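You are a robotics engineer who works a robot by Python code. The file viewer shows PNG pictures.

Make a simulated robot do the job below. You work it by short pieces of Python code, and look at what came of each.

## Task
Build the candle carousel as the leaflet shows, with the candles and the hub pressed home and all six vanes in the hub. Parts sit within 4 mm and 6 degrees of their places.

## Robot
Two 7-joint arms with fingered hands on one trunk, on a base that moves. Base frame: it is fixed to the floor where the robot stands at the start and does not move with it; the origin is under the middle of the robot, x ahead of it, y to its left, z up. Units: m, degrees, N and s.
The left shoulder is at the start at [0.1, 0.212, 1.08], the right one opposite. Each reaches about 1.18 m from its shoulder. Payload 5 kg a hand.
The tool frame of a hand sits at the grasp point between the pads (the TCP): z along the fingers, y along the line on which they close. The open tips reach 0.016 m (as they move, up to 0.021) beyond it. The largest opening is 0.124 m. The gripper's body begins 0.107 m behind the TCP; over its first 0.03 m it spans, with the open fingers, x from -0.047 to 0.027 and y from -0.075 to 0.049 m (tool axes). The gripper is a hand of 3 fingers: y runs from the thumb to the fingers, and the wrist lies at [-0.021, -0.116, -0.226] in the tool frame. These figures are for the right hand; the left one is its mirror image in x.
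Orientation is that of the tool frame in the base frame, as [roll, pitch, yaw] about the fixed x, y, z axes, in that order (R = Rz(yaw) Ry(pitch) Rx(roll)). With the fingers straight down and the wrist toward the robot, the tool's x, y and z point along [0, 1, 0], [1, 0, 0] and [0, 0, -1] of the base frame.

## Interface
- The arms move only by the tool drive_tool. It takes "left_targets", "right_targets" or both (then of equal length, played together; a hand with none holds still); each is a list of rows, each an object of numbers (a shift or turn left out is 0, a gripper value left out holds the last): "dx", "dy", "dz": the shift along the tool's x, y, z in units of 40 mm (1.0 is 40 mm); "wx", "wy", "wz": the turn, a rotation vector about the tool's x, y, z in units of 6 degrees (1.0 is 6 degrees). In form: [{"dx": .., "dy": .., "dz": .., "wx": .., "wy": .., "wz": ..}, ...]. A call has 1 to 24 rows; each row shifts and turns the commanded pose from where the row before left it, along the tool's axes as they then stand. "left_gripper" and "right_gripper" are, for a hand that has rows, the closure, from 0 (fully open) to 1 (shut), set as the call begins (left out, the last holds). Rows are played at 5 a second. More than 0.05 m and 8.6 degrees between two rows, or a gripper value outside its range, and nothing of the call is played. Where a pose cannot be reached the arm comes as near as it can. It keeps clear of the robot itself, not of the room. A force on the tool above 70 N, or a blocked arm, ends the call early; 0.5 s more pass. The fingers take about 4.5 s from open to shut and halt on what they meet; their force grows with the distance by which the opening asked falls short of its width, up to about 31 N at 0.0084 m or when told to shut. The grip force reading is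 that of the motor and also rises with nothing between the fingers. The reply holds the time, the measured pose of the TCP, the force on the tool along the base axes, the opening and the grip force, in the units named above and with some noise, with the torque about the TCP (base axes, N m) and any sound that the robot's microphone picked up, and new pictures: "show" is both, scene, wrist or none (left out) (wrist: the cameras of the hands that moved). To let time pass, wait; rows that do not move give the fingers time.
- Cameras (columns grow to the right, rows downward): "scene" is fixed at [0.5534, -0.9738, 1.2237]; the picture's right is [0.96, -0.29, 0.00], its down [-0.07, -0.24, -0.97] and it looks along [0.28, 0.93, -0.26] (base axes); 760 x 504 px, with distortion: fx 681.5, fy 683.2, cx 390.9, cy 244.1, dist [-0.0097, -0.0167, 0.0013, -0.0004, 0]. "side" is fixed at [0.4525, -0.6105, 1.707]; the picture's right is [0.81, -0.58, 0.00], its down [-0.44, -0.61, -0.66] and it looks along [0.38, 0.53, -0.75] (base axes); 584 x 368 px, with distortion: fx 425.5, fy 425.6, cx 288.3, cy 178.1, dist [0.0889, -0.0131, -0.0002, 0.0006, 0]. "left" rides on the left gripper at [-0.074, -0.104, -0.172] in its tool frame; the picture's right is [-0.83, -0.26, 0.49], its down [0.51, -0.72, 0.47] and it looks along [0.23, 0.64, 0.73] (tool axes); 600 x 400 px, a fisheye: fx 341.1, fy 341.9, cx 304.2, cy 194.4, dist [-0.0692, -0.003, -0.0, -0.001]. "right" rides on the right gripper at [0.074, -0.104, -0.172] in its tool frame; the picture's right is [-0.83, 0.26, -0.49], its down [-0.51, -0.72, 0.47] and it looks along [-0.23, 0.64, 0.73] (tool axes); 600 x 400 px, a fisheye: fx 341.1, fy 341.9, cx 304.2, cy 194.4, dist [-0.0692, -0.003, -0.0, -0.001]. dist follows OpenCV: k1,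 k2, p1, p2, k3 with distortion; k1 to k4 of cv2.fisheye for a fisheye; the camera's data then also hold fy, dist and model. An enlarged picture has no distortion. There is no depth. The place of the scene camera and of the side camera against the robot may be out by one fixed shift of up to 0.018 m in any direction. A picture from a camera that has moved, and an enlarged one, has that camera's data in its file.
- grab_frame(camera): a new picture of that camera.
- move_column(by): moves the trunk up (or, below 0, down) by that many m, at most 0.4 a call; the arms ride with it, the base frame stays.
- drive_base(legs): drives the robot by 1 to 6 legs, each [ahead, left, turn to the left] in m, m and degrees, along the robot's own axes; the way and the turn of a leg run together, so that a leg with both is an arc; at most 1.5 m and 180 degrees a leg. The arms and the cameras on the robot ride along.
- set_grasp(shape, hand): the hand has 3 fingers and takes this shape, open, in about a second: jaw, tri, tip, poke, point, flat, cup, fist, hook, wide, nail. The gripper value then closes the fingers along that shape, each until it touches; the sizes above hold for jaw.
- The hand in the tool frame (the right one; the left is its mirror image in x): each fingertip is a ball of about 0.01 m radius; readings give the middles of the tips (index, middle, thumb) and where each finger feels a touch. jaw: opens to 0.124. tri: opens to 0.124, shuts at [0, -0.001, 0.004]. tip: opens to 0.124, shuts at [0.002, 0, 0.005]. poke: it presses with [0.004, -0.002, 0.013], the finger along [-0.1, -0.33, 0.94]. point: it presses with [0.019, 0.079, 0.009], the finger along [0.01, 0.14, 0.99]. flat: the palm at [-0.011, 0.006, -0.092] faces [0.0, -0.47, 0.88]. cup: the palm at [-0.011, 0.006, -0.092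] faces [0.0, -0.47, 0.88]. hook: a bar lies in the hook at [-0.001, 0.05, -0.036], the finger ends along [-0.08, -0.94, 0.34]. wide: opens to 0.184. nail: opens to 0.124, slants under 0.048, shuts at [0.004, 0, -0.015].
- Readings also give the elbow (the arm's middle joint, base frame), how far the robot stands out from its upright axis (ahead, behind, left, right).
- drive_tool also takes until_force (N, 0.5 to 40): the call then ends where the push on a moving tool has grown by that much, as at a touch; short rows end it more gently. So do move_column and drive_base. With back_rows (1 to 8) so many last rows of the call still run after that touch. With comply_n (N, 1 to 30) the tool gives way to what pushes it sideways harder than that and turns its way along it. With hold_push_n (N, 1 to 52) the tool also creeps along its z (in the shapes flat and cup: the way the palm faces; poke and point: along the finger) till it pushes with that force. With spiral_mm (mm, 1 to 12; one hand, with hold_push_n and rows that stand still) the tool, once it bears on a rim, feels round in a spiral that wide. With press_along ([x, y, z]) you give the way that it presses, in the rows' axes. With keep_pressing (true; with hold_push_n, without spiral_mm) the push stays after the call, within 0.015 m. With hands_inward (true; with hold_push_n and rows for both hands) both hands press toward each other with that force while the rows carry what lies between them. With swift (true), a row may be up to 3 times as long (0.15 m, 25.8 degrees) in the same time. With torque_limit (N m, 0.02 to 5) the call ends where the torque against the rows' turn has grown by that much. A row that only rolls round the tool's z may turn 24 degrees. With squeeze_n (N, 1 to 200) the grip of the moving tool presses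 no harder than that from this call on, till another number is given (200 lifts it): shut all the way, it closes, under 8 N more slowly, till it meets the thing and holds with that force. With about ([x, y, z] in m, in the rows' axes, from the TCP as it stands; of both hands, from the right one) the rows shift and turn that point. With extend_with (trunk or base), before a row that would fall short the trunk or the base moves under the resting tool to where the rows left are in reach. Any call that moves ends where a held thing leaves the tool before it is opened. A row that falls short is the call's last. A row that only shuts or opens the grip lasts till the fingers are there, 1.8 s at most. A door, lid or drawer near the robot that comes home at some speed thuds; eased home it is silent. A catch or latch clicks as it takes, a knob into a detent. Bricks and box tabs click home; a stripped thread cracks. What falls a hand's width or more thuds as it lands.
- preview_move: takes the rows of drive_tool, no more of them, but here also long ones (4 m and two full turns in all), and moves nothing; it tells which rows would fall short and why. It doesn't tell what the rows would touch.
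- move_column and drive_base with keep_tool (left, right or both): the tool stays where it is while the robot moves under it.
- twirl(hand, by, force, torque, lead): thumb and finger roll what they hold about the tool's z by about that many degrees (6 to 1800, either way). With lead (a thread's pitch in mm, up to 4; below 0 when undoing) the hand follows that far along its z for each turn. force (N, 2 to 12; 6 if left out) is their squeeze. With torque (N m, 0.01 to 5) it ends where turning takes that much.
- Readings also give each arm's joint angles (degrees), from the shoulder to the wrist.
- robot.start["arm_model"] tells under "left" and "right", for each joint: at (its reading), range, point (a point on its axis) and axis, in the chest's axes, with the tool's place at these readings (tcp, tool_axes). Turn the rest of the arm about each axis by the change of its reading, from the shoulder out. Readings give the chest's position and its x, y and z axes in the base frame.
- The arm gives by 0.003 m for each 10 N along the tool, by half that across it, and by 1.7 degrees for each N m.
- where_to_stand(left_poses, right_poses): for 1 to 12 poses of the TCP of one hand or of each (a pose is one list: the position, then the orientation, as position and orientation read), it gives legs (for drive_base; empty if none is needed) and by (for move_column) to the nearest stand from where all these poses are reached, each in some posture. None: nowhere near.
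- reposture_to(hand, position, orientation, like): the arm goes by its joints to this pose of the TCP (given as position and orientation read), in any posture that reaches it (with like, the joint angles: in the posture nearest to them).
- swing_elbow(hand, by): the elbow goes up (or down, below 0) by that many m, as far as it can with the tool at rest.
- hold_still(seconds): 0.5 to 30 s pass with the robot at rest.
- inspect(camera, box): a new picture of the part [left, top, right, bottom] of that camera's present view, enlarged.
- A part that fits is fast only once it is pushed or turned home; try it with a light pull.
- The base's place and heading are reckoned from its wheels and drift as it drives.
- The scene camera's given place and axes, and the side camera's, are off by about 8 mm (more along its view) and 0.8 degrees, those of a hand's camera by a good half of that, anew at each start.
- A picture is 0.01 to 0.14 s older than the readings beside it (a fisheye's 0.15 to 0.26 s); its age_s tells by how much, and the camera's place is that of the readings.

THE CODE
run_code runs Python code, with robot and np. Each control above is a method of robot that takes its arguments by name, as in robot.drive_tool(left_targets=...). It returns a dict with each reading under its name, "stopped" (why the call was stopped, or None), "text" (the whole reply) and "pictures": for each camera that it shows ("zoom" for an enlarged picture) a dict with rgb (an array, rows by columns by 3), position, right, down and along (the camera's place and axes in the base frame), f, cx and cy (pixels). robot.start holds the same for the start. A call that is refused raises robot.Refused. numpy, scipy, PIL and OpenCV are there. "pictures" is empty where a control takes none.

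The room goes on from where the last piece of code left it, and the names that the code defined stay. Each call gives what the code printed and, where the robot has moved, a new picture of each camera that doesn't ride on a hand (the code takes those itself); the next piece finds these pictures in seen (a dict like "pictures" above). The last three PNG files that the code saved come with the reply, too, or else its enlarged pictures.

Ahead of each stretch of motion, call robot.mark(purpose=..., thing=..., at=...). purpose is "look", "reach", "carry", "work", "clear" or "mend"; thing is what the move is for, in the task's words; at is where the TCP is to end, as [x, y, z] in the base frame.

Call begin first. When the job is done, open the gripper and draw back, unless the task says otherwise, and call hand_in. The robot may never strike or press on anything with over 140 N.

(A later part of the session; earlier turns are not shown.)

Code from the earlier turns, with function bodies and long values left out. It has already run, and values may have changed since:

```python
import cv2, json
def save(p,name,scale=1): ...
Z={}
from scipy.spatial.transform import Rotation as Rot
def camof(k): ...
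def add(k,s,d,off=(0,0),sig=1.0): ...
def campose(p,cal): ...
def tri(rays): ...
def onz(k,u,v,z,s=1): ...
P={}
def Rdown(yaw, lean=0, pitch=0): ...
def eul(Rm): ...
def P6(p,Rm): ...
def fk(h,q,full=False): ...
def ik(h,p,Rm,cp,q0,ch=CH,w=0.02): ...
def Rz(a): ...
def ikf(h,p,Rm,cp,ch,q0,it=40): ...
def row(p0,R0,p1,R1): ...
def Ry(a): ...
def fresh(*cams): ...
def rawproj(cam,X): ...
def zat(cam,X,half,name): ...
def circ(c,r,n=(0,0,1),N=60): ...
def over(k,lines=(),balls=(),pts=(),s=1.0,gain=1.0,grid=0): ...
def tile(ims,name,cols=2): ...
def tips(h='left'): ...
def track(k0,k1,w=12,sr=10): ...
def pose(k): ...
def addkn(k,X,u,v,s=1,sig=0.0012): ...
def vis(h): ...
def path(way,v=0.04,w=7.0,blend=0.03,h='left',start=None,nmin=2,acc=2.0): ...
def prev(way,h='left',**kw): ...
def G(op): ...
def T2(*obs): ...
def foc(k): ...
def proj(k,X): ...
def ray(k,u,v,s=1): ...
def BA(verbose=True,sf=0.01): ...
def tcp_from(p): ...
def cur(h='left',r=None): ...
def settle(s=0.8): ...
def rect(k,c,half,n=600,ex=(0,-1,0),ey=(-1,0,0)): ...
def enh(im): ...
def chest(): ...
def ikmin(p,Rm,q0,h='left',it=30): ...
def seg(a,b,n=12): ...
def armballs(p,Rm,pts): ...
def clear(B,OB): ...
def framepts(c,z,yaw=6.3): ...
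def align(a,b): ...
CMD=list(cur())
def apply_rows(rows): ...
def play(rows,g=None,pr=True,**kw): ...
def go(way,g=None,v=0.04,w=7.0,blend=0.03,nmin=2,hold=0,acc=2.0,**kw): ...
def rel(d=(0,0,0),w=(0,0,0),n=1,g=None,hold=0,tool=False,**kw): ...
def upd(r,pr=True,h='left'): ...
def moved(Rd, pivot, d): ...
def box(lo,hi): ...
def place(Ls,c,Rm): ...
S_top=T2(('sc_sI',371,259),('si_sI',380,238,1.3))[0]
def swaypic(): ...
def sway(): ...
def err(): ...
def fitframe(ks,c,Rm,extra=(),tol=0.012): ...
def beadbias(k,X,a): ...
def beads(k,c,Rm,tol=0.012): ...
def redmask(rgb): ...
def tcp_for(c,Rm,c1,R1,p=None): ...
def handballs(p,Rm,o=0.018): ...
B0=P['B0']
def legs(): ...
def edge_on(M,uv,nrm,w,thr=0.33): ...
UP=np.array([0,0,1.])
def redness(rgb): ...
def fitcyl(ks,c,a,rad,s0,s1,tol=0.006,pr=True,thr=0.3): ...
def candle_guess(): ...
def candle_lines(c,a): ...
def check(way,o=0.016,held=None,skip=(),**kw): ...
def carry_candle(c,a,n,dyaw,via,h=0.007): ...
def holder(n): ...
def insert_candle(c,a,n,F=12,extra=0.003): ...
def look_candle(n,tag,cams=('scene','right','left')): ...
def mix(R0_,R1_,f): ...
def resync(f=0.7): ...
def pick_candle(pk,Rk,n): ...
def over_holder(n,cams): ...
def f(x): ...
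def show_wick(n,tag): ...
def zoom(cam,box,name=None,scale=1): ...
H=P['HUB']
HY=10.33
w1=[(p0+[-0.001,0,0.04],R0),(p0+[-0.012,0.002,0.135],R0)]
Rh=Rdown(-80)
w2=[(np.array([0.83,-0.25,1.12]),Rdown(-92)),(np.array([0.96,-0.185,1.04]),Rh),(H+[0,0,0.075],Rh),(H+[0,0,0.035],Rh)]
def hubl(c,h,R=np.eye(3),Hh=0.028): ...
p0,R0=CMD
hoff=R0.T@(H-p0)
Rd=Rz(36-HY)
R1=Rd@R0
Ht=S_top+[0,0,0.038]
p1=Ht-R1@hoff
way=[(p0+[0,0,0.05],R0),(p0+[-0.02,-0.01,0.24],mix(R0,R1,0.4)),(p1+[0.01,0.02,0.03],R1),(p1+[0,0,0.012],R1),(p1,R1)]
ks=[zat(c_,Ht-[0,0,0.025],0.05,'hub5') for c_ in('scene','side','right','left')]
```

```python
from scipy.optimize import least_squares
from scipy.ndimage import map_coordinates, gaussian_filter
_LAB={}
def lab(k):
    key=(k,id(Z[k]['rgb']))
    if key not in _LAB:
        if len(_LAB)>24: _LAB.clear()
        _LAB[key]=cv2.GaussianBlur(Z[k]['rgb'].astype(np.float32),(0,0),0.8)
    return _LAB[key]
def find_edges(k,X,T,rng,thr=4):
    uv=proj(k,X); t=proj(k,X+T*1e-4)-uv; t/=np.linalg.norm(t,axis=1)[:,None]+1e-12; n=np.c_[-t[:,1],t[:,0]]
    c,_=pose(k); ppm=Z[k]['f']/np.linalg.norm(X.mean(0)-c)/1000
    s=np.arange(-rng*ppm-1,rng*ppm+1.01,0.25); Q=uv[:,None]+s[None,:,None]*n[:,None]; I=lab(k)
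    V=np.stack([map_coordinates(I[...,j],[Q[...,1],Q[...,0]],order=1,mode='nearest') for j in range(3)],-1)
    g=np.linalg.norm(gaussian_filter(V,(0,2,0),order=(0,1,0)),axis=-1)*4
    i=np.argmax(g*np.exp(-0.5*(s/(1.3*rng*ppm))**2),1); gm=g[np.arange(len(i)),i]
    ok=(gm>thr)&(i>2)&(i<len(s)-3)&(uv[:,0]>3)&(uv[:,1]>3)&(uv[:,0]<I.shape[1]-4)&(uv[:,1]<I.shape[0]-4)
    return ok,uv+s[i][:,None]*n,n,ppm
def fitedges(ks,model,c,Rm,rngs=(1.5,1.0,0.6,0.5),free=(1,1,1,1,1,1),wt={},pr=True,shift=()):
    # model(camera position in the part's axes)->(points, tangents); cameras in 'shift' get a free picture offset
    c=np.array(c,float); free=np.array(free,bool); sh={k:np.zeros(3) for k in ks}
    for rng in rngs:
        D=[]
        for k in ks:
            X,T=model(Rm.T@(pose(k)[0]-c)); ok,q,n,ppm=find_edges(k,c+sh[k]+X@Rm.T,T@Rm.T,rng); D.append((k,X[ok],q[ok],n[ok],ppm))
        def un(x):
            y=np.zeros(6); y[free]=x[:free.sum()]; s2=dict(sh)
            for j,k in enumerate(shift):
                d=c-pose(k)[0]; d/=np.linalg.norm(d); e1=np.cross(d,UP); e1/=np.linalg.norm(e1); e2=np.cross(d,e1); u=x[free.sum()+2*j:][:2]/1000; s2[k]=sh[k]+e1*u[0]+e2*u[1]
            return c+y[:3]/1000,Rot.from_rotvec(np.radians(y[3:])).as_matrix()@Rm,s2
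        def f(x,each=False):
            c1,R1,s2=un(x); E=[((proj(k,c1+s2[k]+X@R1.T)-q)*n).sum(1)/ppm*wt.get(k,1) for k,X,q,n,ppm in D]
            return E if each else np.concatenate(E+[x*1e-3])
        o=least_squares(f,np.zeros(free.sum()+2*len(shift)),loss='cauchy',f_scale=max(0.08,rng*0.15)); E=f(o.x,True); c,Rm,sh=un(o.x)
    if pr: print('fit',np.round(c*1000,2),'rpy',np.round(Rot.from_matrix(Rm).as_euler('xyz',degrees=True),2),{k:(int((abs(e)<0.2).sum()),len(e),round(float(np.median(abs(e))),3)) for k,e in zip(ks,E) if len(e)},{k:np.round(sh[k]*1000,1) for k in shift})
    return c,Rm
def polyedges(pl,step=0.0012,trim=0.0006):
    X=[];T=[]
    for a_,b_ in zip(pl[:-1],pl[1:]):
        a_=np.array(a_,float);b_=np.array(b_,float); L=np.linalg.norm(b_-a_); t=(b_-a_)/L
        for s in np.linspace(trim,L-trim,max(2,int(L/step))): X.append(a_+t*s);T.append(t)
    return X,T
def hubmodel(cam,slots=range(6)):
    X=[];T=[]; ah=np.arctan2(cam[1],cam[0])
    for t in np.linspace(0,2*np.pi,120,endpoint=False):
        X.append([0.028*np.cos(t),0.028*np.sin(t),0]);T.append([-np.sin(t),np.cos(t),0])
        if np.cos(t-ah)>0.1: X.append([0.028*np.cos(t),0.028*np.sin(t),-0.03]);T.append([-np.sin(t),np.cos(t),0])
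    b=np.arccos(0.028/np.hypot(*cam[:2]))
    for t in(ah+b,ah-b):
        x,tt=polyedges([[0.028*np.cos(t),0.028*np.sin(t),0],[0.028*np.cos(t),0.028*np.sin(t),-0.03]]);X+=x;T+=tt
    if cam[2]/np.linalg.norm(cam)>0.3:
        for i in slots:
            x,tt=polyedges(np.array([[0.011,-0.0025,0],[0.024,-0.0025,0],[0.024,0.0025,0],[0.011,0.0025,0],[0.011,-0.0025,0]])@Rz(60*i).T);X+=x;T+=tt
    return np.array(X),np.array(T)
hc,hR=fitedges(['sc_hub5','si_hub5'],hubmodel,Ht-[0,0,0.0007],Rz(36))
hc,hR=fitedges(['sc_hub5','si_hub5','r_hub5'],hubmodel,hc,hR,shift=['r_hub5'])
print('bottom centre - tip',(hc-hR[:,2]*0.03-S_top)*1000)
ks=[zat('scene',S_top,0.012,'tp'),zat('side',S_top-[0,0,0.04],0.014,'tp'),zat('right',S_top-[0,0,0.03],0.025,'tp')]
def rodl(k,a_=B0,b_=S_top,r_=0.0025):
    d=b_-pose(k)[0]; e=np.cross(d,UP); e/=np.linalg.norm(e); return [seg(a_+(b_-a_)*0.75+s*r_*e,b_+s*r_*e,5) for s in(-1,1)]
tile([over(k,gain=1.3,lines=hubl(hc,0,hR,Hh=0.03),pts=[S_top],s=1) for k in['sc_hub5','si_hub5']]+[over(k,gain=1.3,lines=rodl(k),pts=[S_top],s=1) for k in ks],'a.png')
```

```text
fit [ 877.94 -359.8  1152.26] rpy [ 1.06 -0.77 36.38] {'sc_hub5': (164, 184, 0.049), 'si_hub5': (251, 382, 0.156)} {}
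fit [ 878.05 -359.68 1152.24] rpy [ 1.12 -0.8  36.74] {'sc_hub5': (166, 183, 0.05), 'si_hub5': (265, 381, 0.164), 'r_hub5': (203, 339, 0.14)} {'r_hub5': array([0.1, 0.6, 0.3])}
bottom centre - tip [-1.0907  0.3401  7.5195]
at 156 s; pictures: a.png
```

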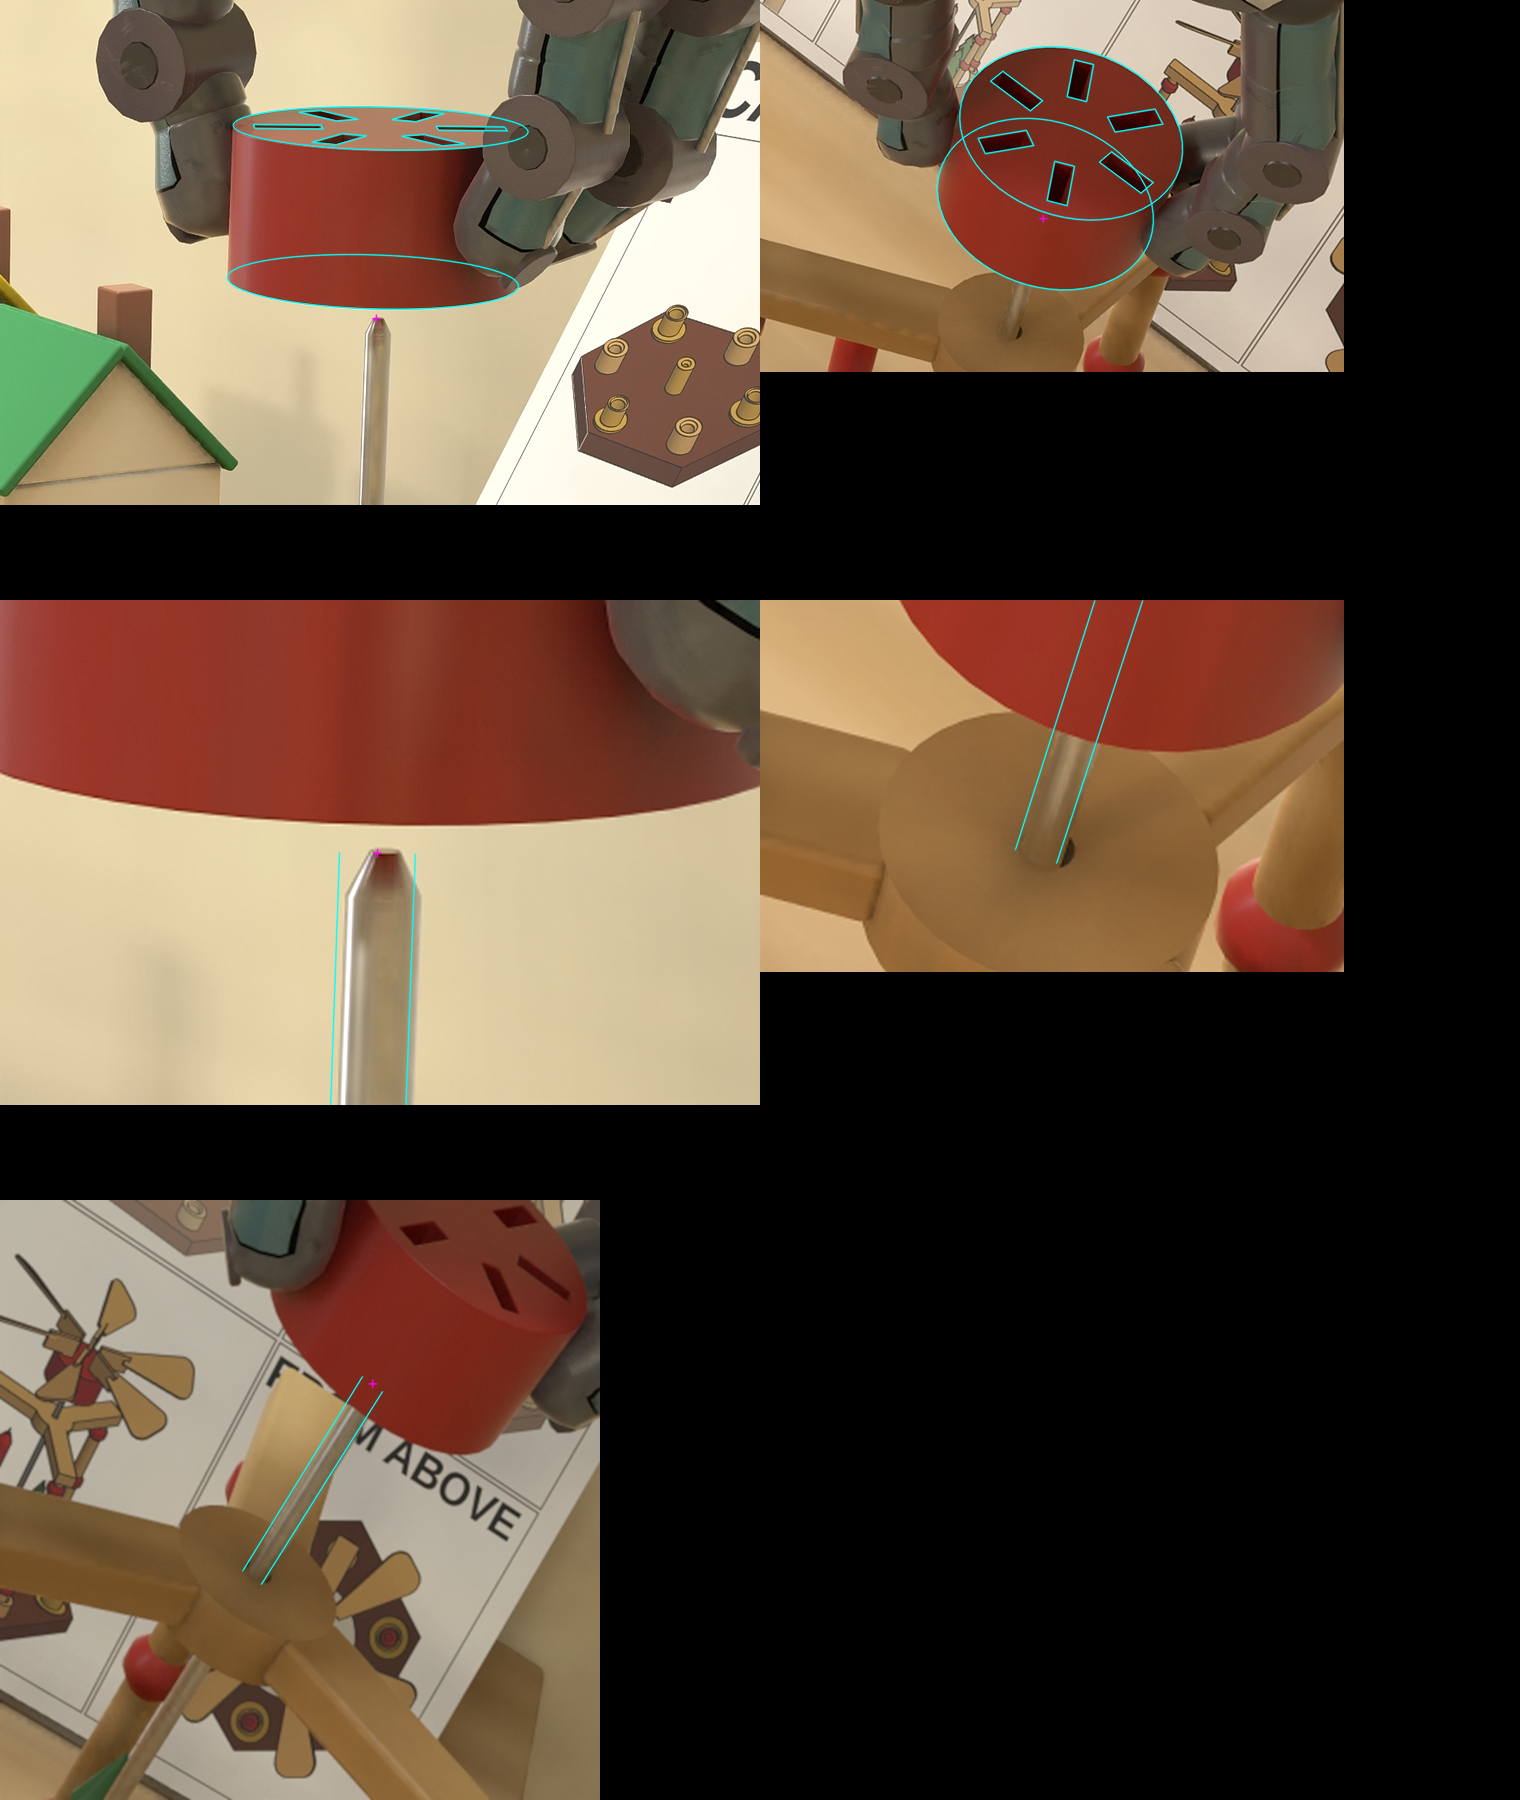

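```python
S_top=np.array([0.8797,-0.3591,1.1147])
hb=hc-hR[:,2]*0.03; Rd=Rz(36)@hR.T
pa,Ra=moved(Rd,hb,S_top-hb)
robot.mark(purpose='work',thing='hub',at=[float(pa[0]),float(pa[1]),float(pa[2]-0.018)])
r=go([(pa+[0,0,0.002],Ra),(pa-[0,0,0.026],Ra)],v=0.002,w=1,blend=0.001,until_force=8)
settle(0.8); err(); print('aim depth',(pa-CMD[0])*1000)
Hs=S_top+[0,0,0.03]-[0,0,pa[2]-CMD[0][2]]
ks=[zat(c_,Hs-[0,0,0.025],0.05,'hub6') for c_ in('scene','side')]
hc,hR=fitedges(ks,hubmodel,Hs,Rz(36),rngs=(3,2,1,0.6,0.5))
print('bottom centre - tip',(hc-hR[:,2]*0.03-S_top)*1000)
tile([over(k,gain=1.3,lines=hubl(hc,0,hR,Hh=0.03),pts=[S_top],s=1) for k in ks],'a.png')
```

```text
t 159.5 stopped: stopped in row 16 (left hand): the force on the tool changed by as much as was asked; the commanded pose now lies on the row's line, as far along as the tool got pos [0.8791, -0.3589, 1.1225] ori [178.8, 0.7, 34.9] F [0.3, -0.3, 0.4] M [-0.04, -0.03, -0.04] gap 0.0464 grip 16.6 tips [[-0.0115, 0.0313, 0.0052], [0.0122, 0.031, 0.0035], [0.0, -0.0355, 0.0037]]
   > left_touch: [[-0.0099, 0.0247, 0.0039], [0.0094, 0.023, 0.0048], [-0.0021, -0.029, 0.0017]]
   > heard: snap
   > stopped in row 16 (left hand): the force on the tool changed by as much as was asked; the commanded pose now lies on the row's line, as far along as the tool got
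   (aim reset; was off by [-0.3171 -1.2904 10.9543] )
cam-tcp [ 0.8796 -0.3596  1.1214] off aim mm [0. 0. 0.] deg [0. 0. 0.] | reading off aim [-0.5  0.7  1.1] | idle hand seen [-0.29 -0.19] [0.5315, -0.4207, 1.1667]
aim depth [ 0.3171  1.2904 15.0457]
fit [ 877.55 -359.49 1132.98] rpy [-0.37 -0.24 35.93] {'sc_hub6': (165, 187, 0.05), 'si_hub6': (267, 378, 0.159)} {}
bottom centre - tip [ -1.9356  -0.4725 -11.719 ]
at 159 s; pictures: scene, side, a.png
```

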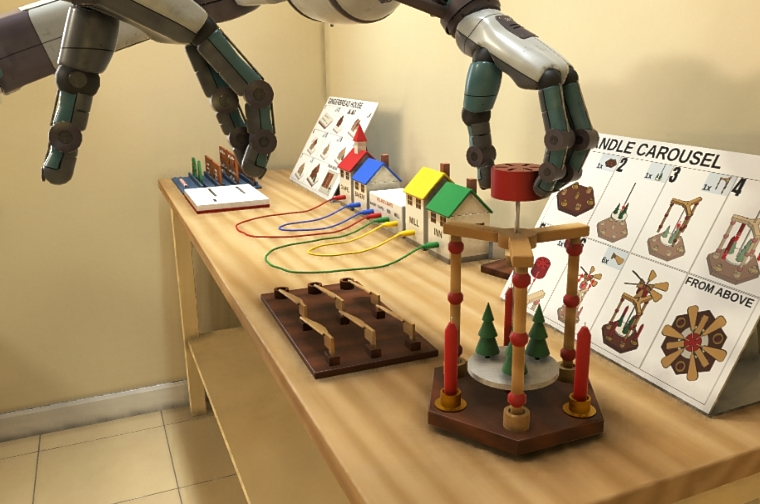

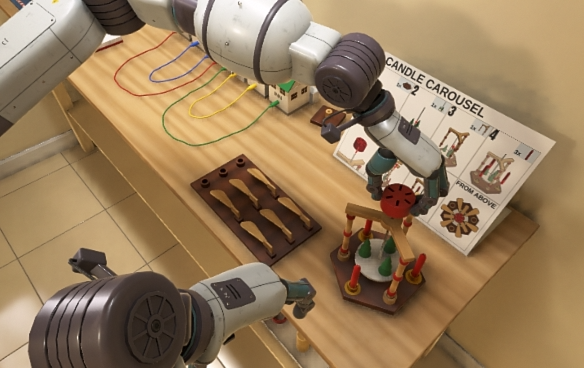

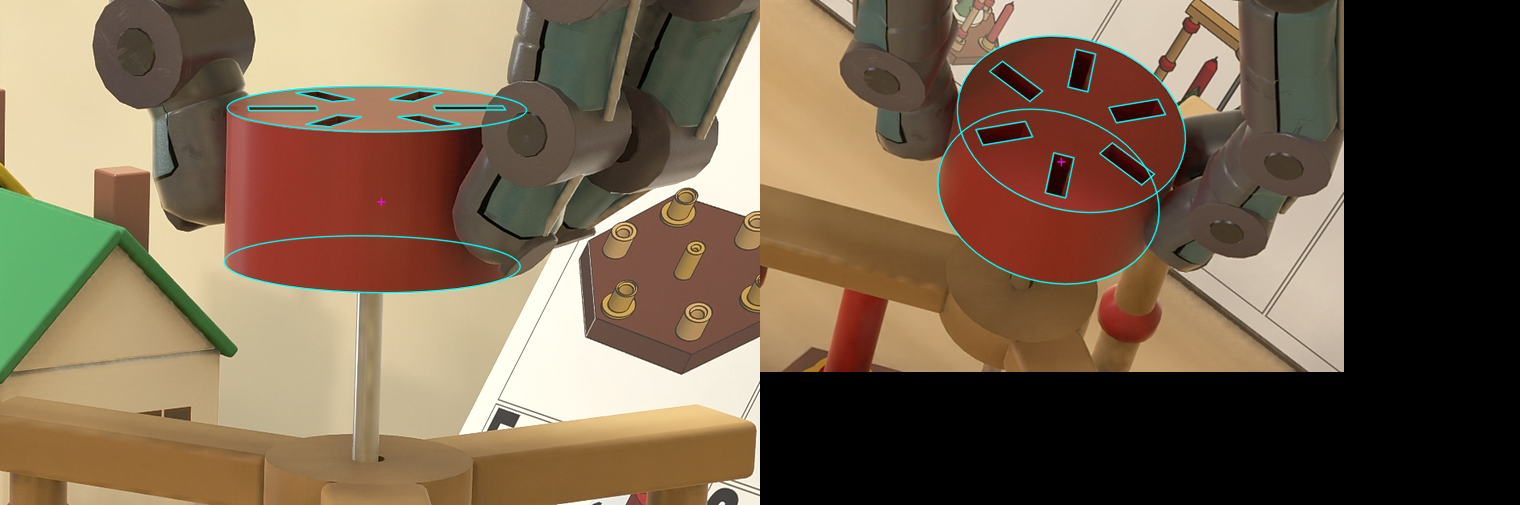

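```python
k0=zat('scene',B0+[0,0,0.0],0.06,'tt0')
r=rel([0.0012,0,0.003],n=3,hold=2,until_force=5)
settle(0.8)
k1=zat('scene',B0+[0,0,0.0],0.06,'tt1')
ks=[zat(c_,hc-[0,0,0.025],0.05,'hub7') for c_ in('scene','side')]
hc2,hR2=fitedges(ks,hubmodel,hc+[0.0012,0,0.0025],hR,rngs=(2,1,0.6,0.5))
d=np.abs(Z[k0]['rgb'].astype(int)-Z[k1]['rgb'].astype(int)).clip(0,85).astype(np.uint8)*3
tile([Z[k0]['rgb'],Z[k1]['rgb'],d,over(ks[0],lines=hubl(hc2,0,hR2,Hh=0.03))],'a.png')
```

```text
t 160.6 stopped: None pos [0.8806, -0.3573, 1.1247] ori [178.8, 0.7, 34.9] F [0.8, -1.6, -0.6] M [-0.04, -0.03, 0.0] gap 0.0464 grip 15.8 tips [[-0.0115, 0.0313, 0.0052], [0.0122, 0.031, 0.0035], [0.0, -0.0355, 0.0037]]
   > left_mean force: [0.54, -0.03, -1.16]
   > left_touch: [[-0.0105, 0.0254, 0.0048], [0.0099, 0.0245, 0.0041], [-0.0027, -0.0301, 0.0029]]
fit [ 879.45 -358.74 1135.09] rpy [-0.25  0.23 36.73] {'sc_hub7': (168, 188, 0.051), 'si_hub7': (249, 380, 0.139)} {}
at 161 s; pictures: scene, side, a.png
```

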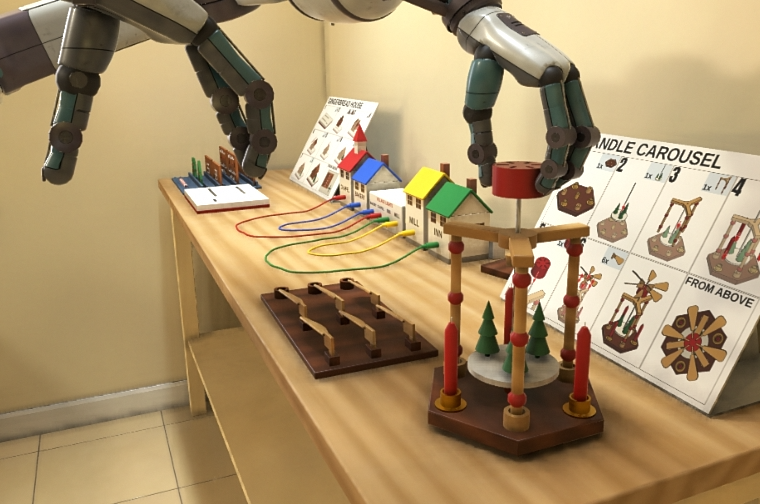

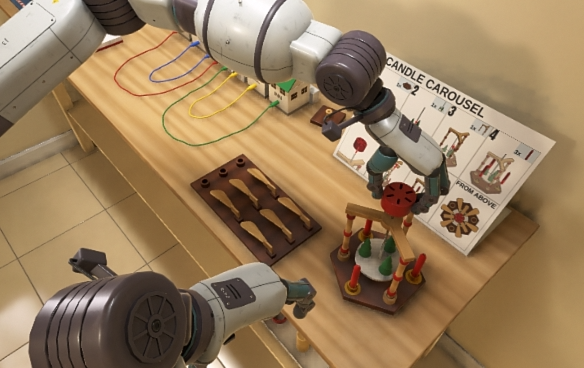

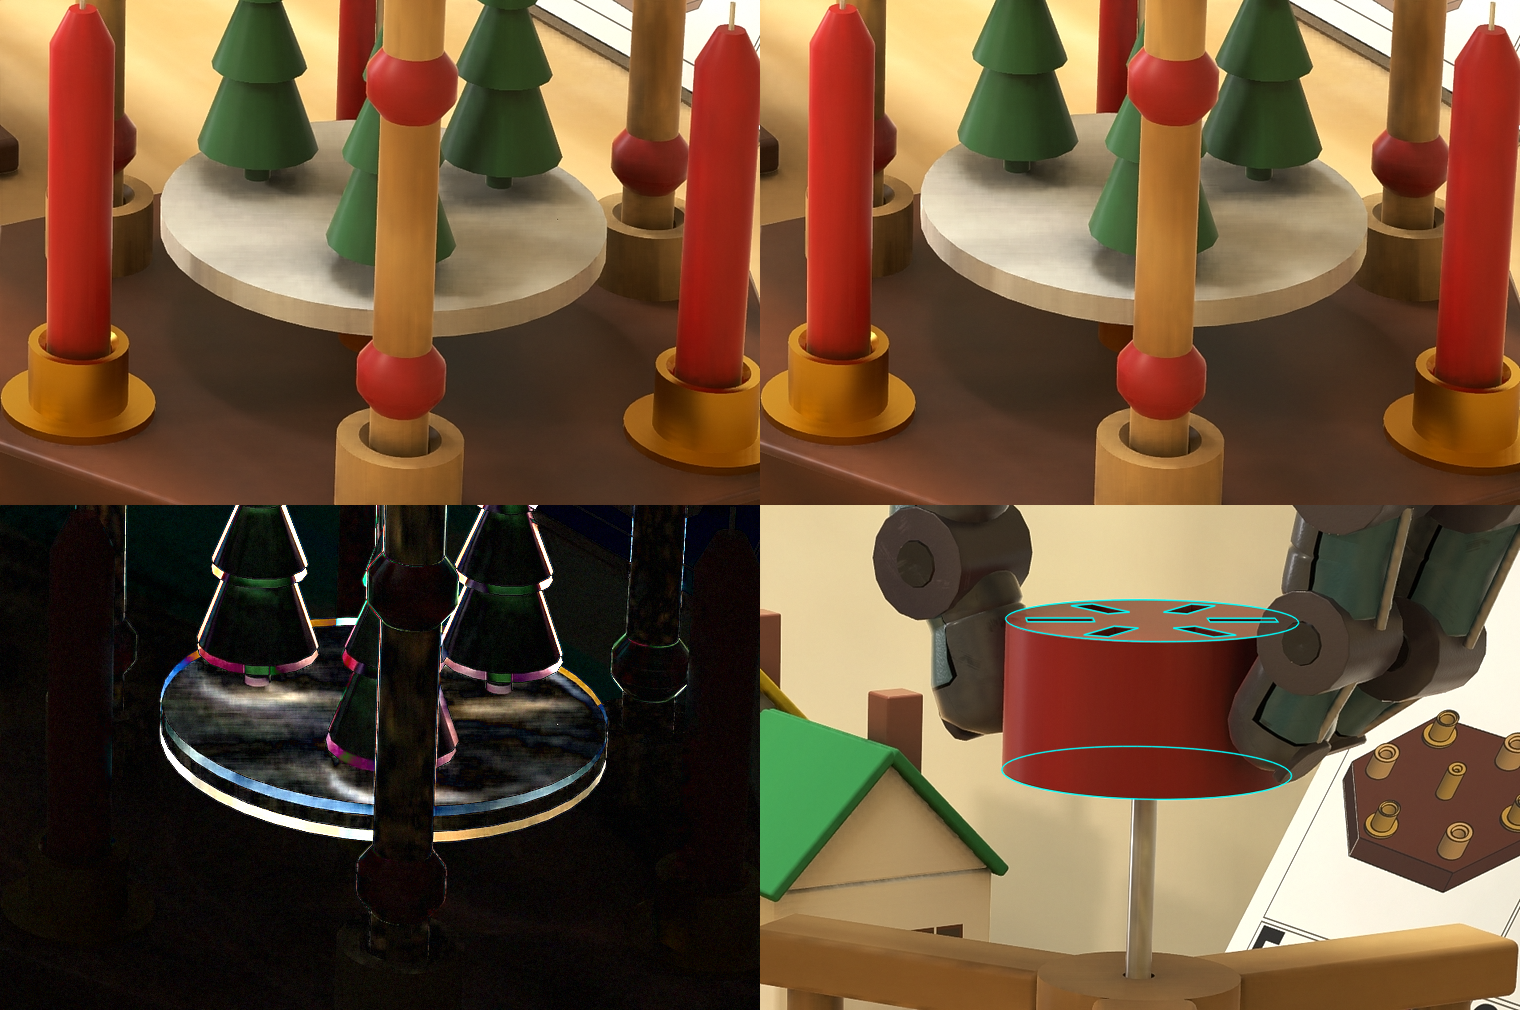

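```python
for i in range(1,7): print(i,P[f'V{i}a'],P[f'V{i}b'])
for i in range(1,7):
    A=P[f'V{i}a']
    for c_ in('scene','side','right'):
        try:
            zat(c_,A+[-0.003,0.045,-0.012],0.05,f'V{i}'); zat(c_,A+[0,0.014,-0.015],0.024,f'V{i}r')
        except Exception as e: print(i,c_,e)
tile([over(k,gain=1.3) for k in['sc_V4','sc_V4r','si_V4','si_V4r','r_V4','r_V4r']],'a.png')
tile([over(k,gain=1.3) for k in['sc_V6','sc_V6r','si_V6','si_V6r','r_V6','r_V6r']],'b.png')
print([k for k in Z if k.startswith('l_')])
```

```text
1 [ 0.7006 -0.0745  0.9039] [ 0.6982 -0.0433  0.9012]
2 [ 0.7564 -0.0696  0.9039] [ 0.754  -0.039   0.9013]
3 [ 0.8122 -0.0649  0.9039] [ 0.8101 -0.0343  0.9009]
4 [ 0.7109 -0.1987  0.9042] [ 0.7094 -0.1683  0.8991]
5 [ 0.7669 -0.1939  0.904 ] [ 0.7644 -0.1626  0.9012]
6 [ 0.8228 -0.1893  0.9043] [ 0.8206 -0.1586  0.9009]
['l_fr', 'l_base', 'l_tray', 'l_hub', 'l_sp', 'l_floor', 'l_fr2', 'l_tray2', 'l_tip0', 'l_tip2', 'l_s1', 'l_s1t', 'l_s1lt', 'l_s1lb', 'l_s1f', 'l_s2', 'l_s3', 'l_s3t', 'l_s3lt', 'l_s3lb', 'l_s5', 'l_s6', 'l_s7', 'l_s8', 'l_s9d', 'l_s9', 'l_sAd', 'l_sB', 'l_sBd', 'l_sD', 'l_sD2', 'l_sG', 'l_f1', 'l_f2', 'l_f3', 'l_f5', 'l_f6t', 'l_k1', 'l_k2', 'l_k3', 'l_k4', 'l_hub3', 'l_hub4', 'l_hub5']
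at 161 s; pictures: a.png, b.png
```

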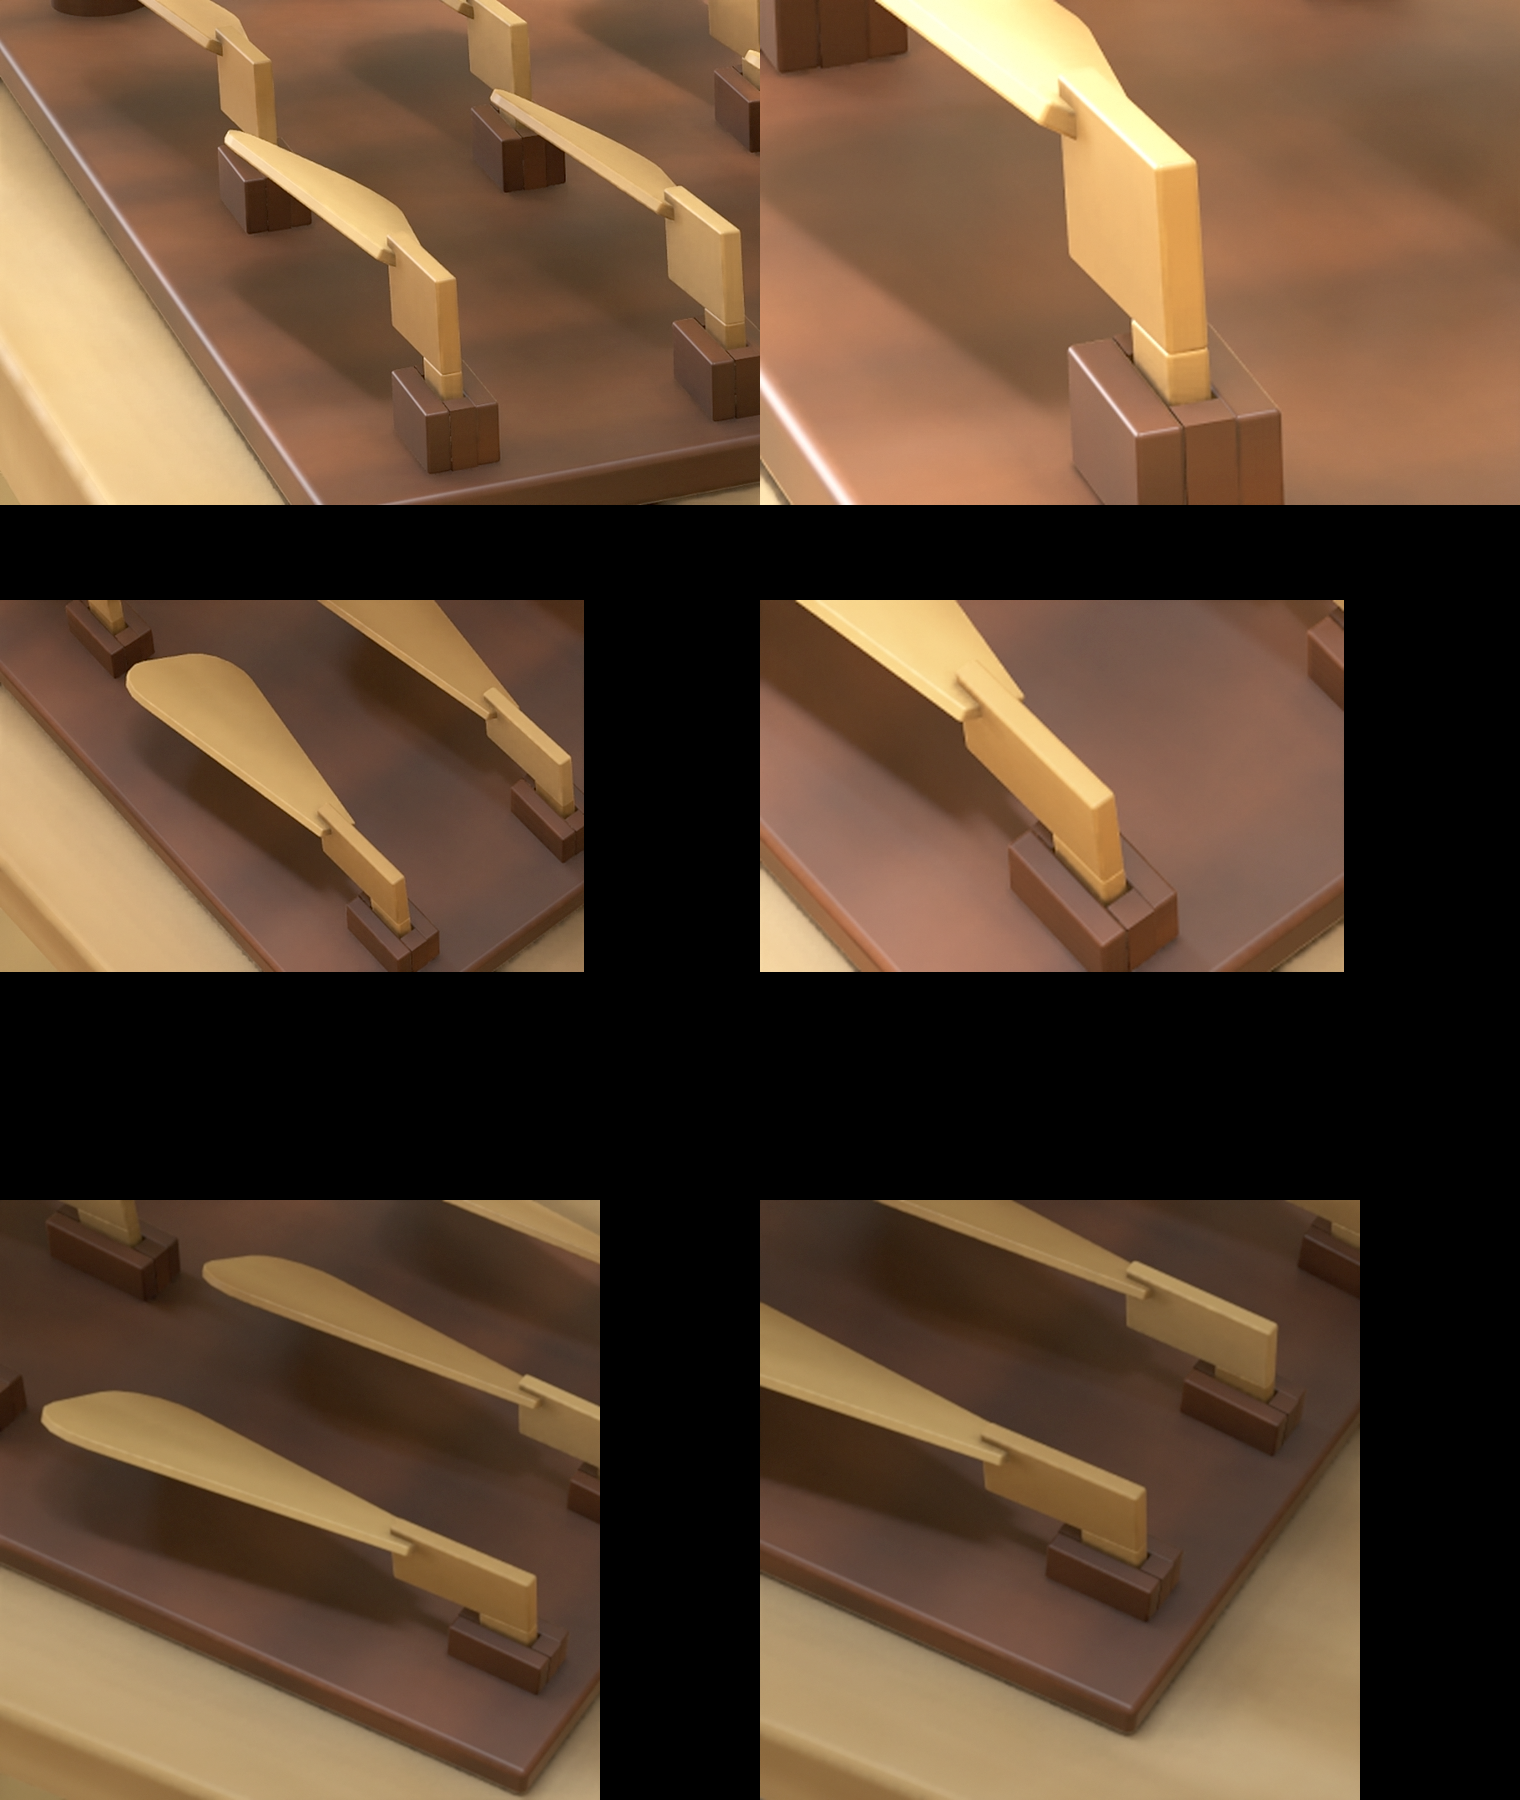

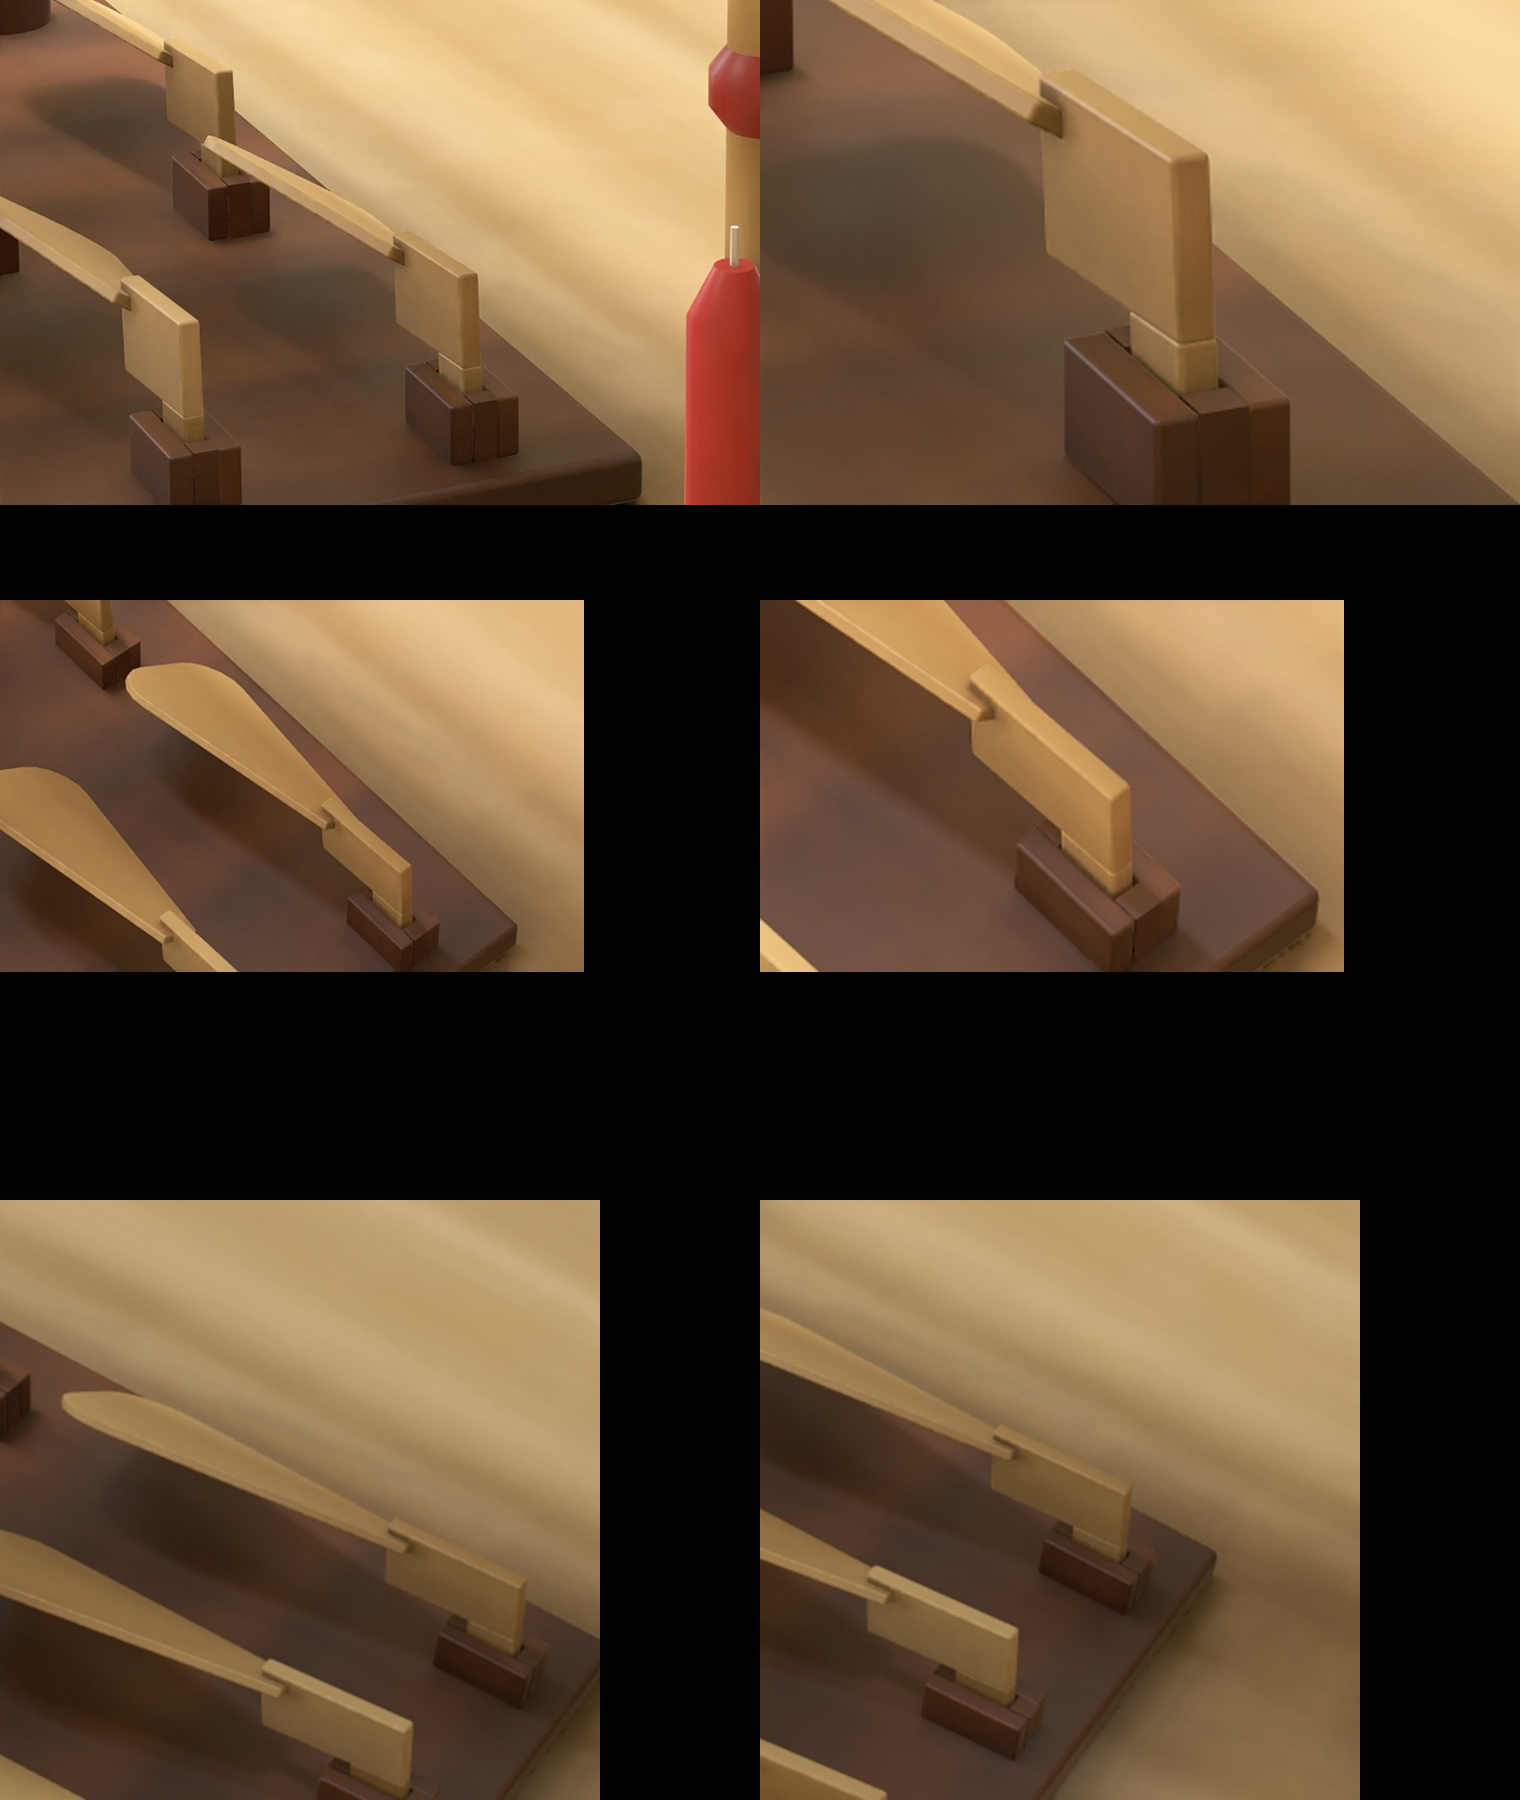

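```python
pp={'tr':((397,167),(335,208),(377,297)),'br':((408,353),(345,284),(379,354)),'tf':((299,79),(197,74),(221,234)),'bf':((309,254),(207,148),(226,285)),'tab':((371,320),(293,234),(321,328)),'tr2':((436,161),(353,193),(385,286)),'blade0':((290,108),(207,112),(239,256))}
Q={}
for n,v in pp.items():
    Q[n],e=T2(('sc_V4r',*v[0]),('si_V4r',*v[1]),('r_V4r',*v[2])); X2,e2=T2(('sc_V4r',*v[0]),('si_V4r',*v[1])); print(n,Q[n]*1000,e,X2*1000,e2); Q[n]=X2
ex=(Q['tf']-Q['tr'])+(Q['bf']-Q['br']); ex/=np.linalg.norm(ex); ez=(Q['tr']-Q['br'])+(Q['tf']-Q['bf']); ez-=ex*(ez@ex); ez/=np.linalg.norm(ez); ey=np.cross(ez,ex)
R4=np.c_[ex,ey,ez]; o4=Q['br']-ey*0.002
for n in Q: print(n,np.round(R4.T@(Q[n]-o4)*1000,1))
print(Rot.from_matrix(R4).as_euler('xyz',degrees=True))
ims=[rect(k,o4+ey*0.002+ex*0.015+ez*0.005,0.025,n=500,ex=-ex,ey=-ez) for k in('sc_V4r','si_V4r','r_V4r')]
tile(ims+[over('l_tray',gain=1.3),over('l_tray2',gain=1.3)],'a.png')
```

```text
tr [ 709.4175 -199.514   904.3077] [0.3  0.1  0.31] [ 709.299  -199.5792  904.2177] [0.16 0.16]
br [ 709.1485 -201.5998  886.515 ] [0.06 0.19 0.17] [ 709.2201 -201.5161  886.5253] [0.11 0.11]
tf [ 706.7695 -168.1688  900.9613] [0.18 0.09 0.11] [ 706.7313 -168.1751  900.9191] [0.13 0.13]
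bf [ 706.8236 -169.6356  883.7351] [0.3  0.31 0.58] [ 706.5846 -169.895   883.666 ] [0.05 0.05]
tab [ 708.4394 -189.3617  884.8675] [0.18 0.21 0.3 ] [ 708.2966 -189.6357  884.9359] [0.08 0.08]
tr2 [ 713.0286 -198.9353  904.0865] [0.12 0.1  0.22] [ 712.9646 -198.8841  903.9611] [0. 0.]
blade0 [ 704.654  -173.6517  900.3547] [0.11 0.3  0.25] [ 704.5436 -174.1141  900.5988] [0.1 0.1]
tr [ 0.2  2.  17.8]
br [ 0.  2. -0.]
tf [31.9  2.  17.6]
bf [31.9  2.   0.2]
tab [12.   1.9 -0.4]
tr2 [ 0.6 -1.7 17.6]
blade0 [26.2  4.7 16.7]
[ 0.8574  5.5615 94.7195]
at 161 s; pictures: a.png
```

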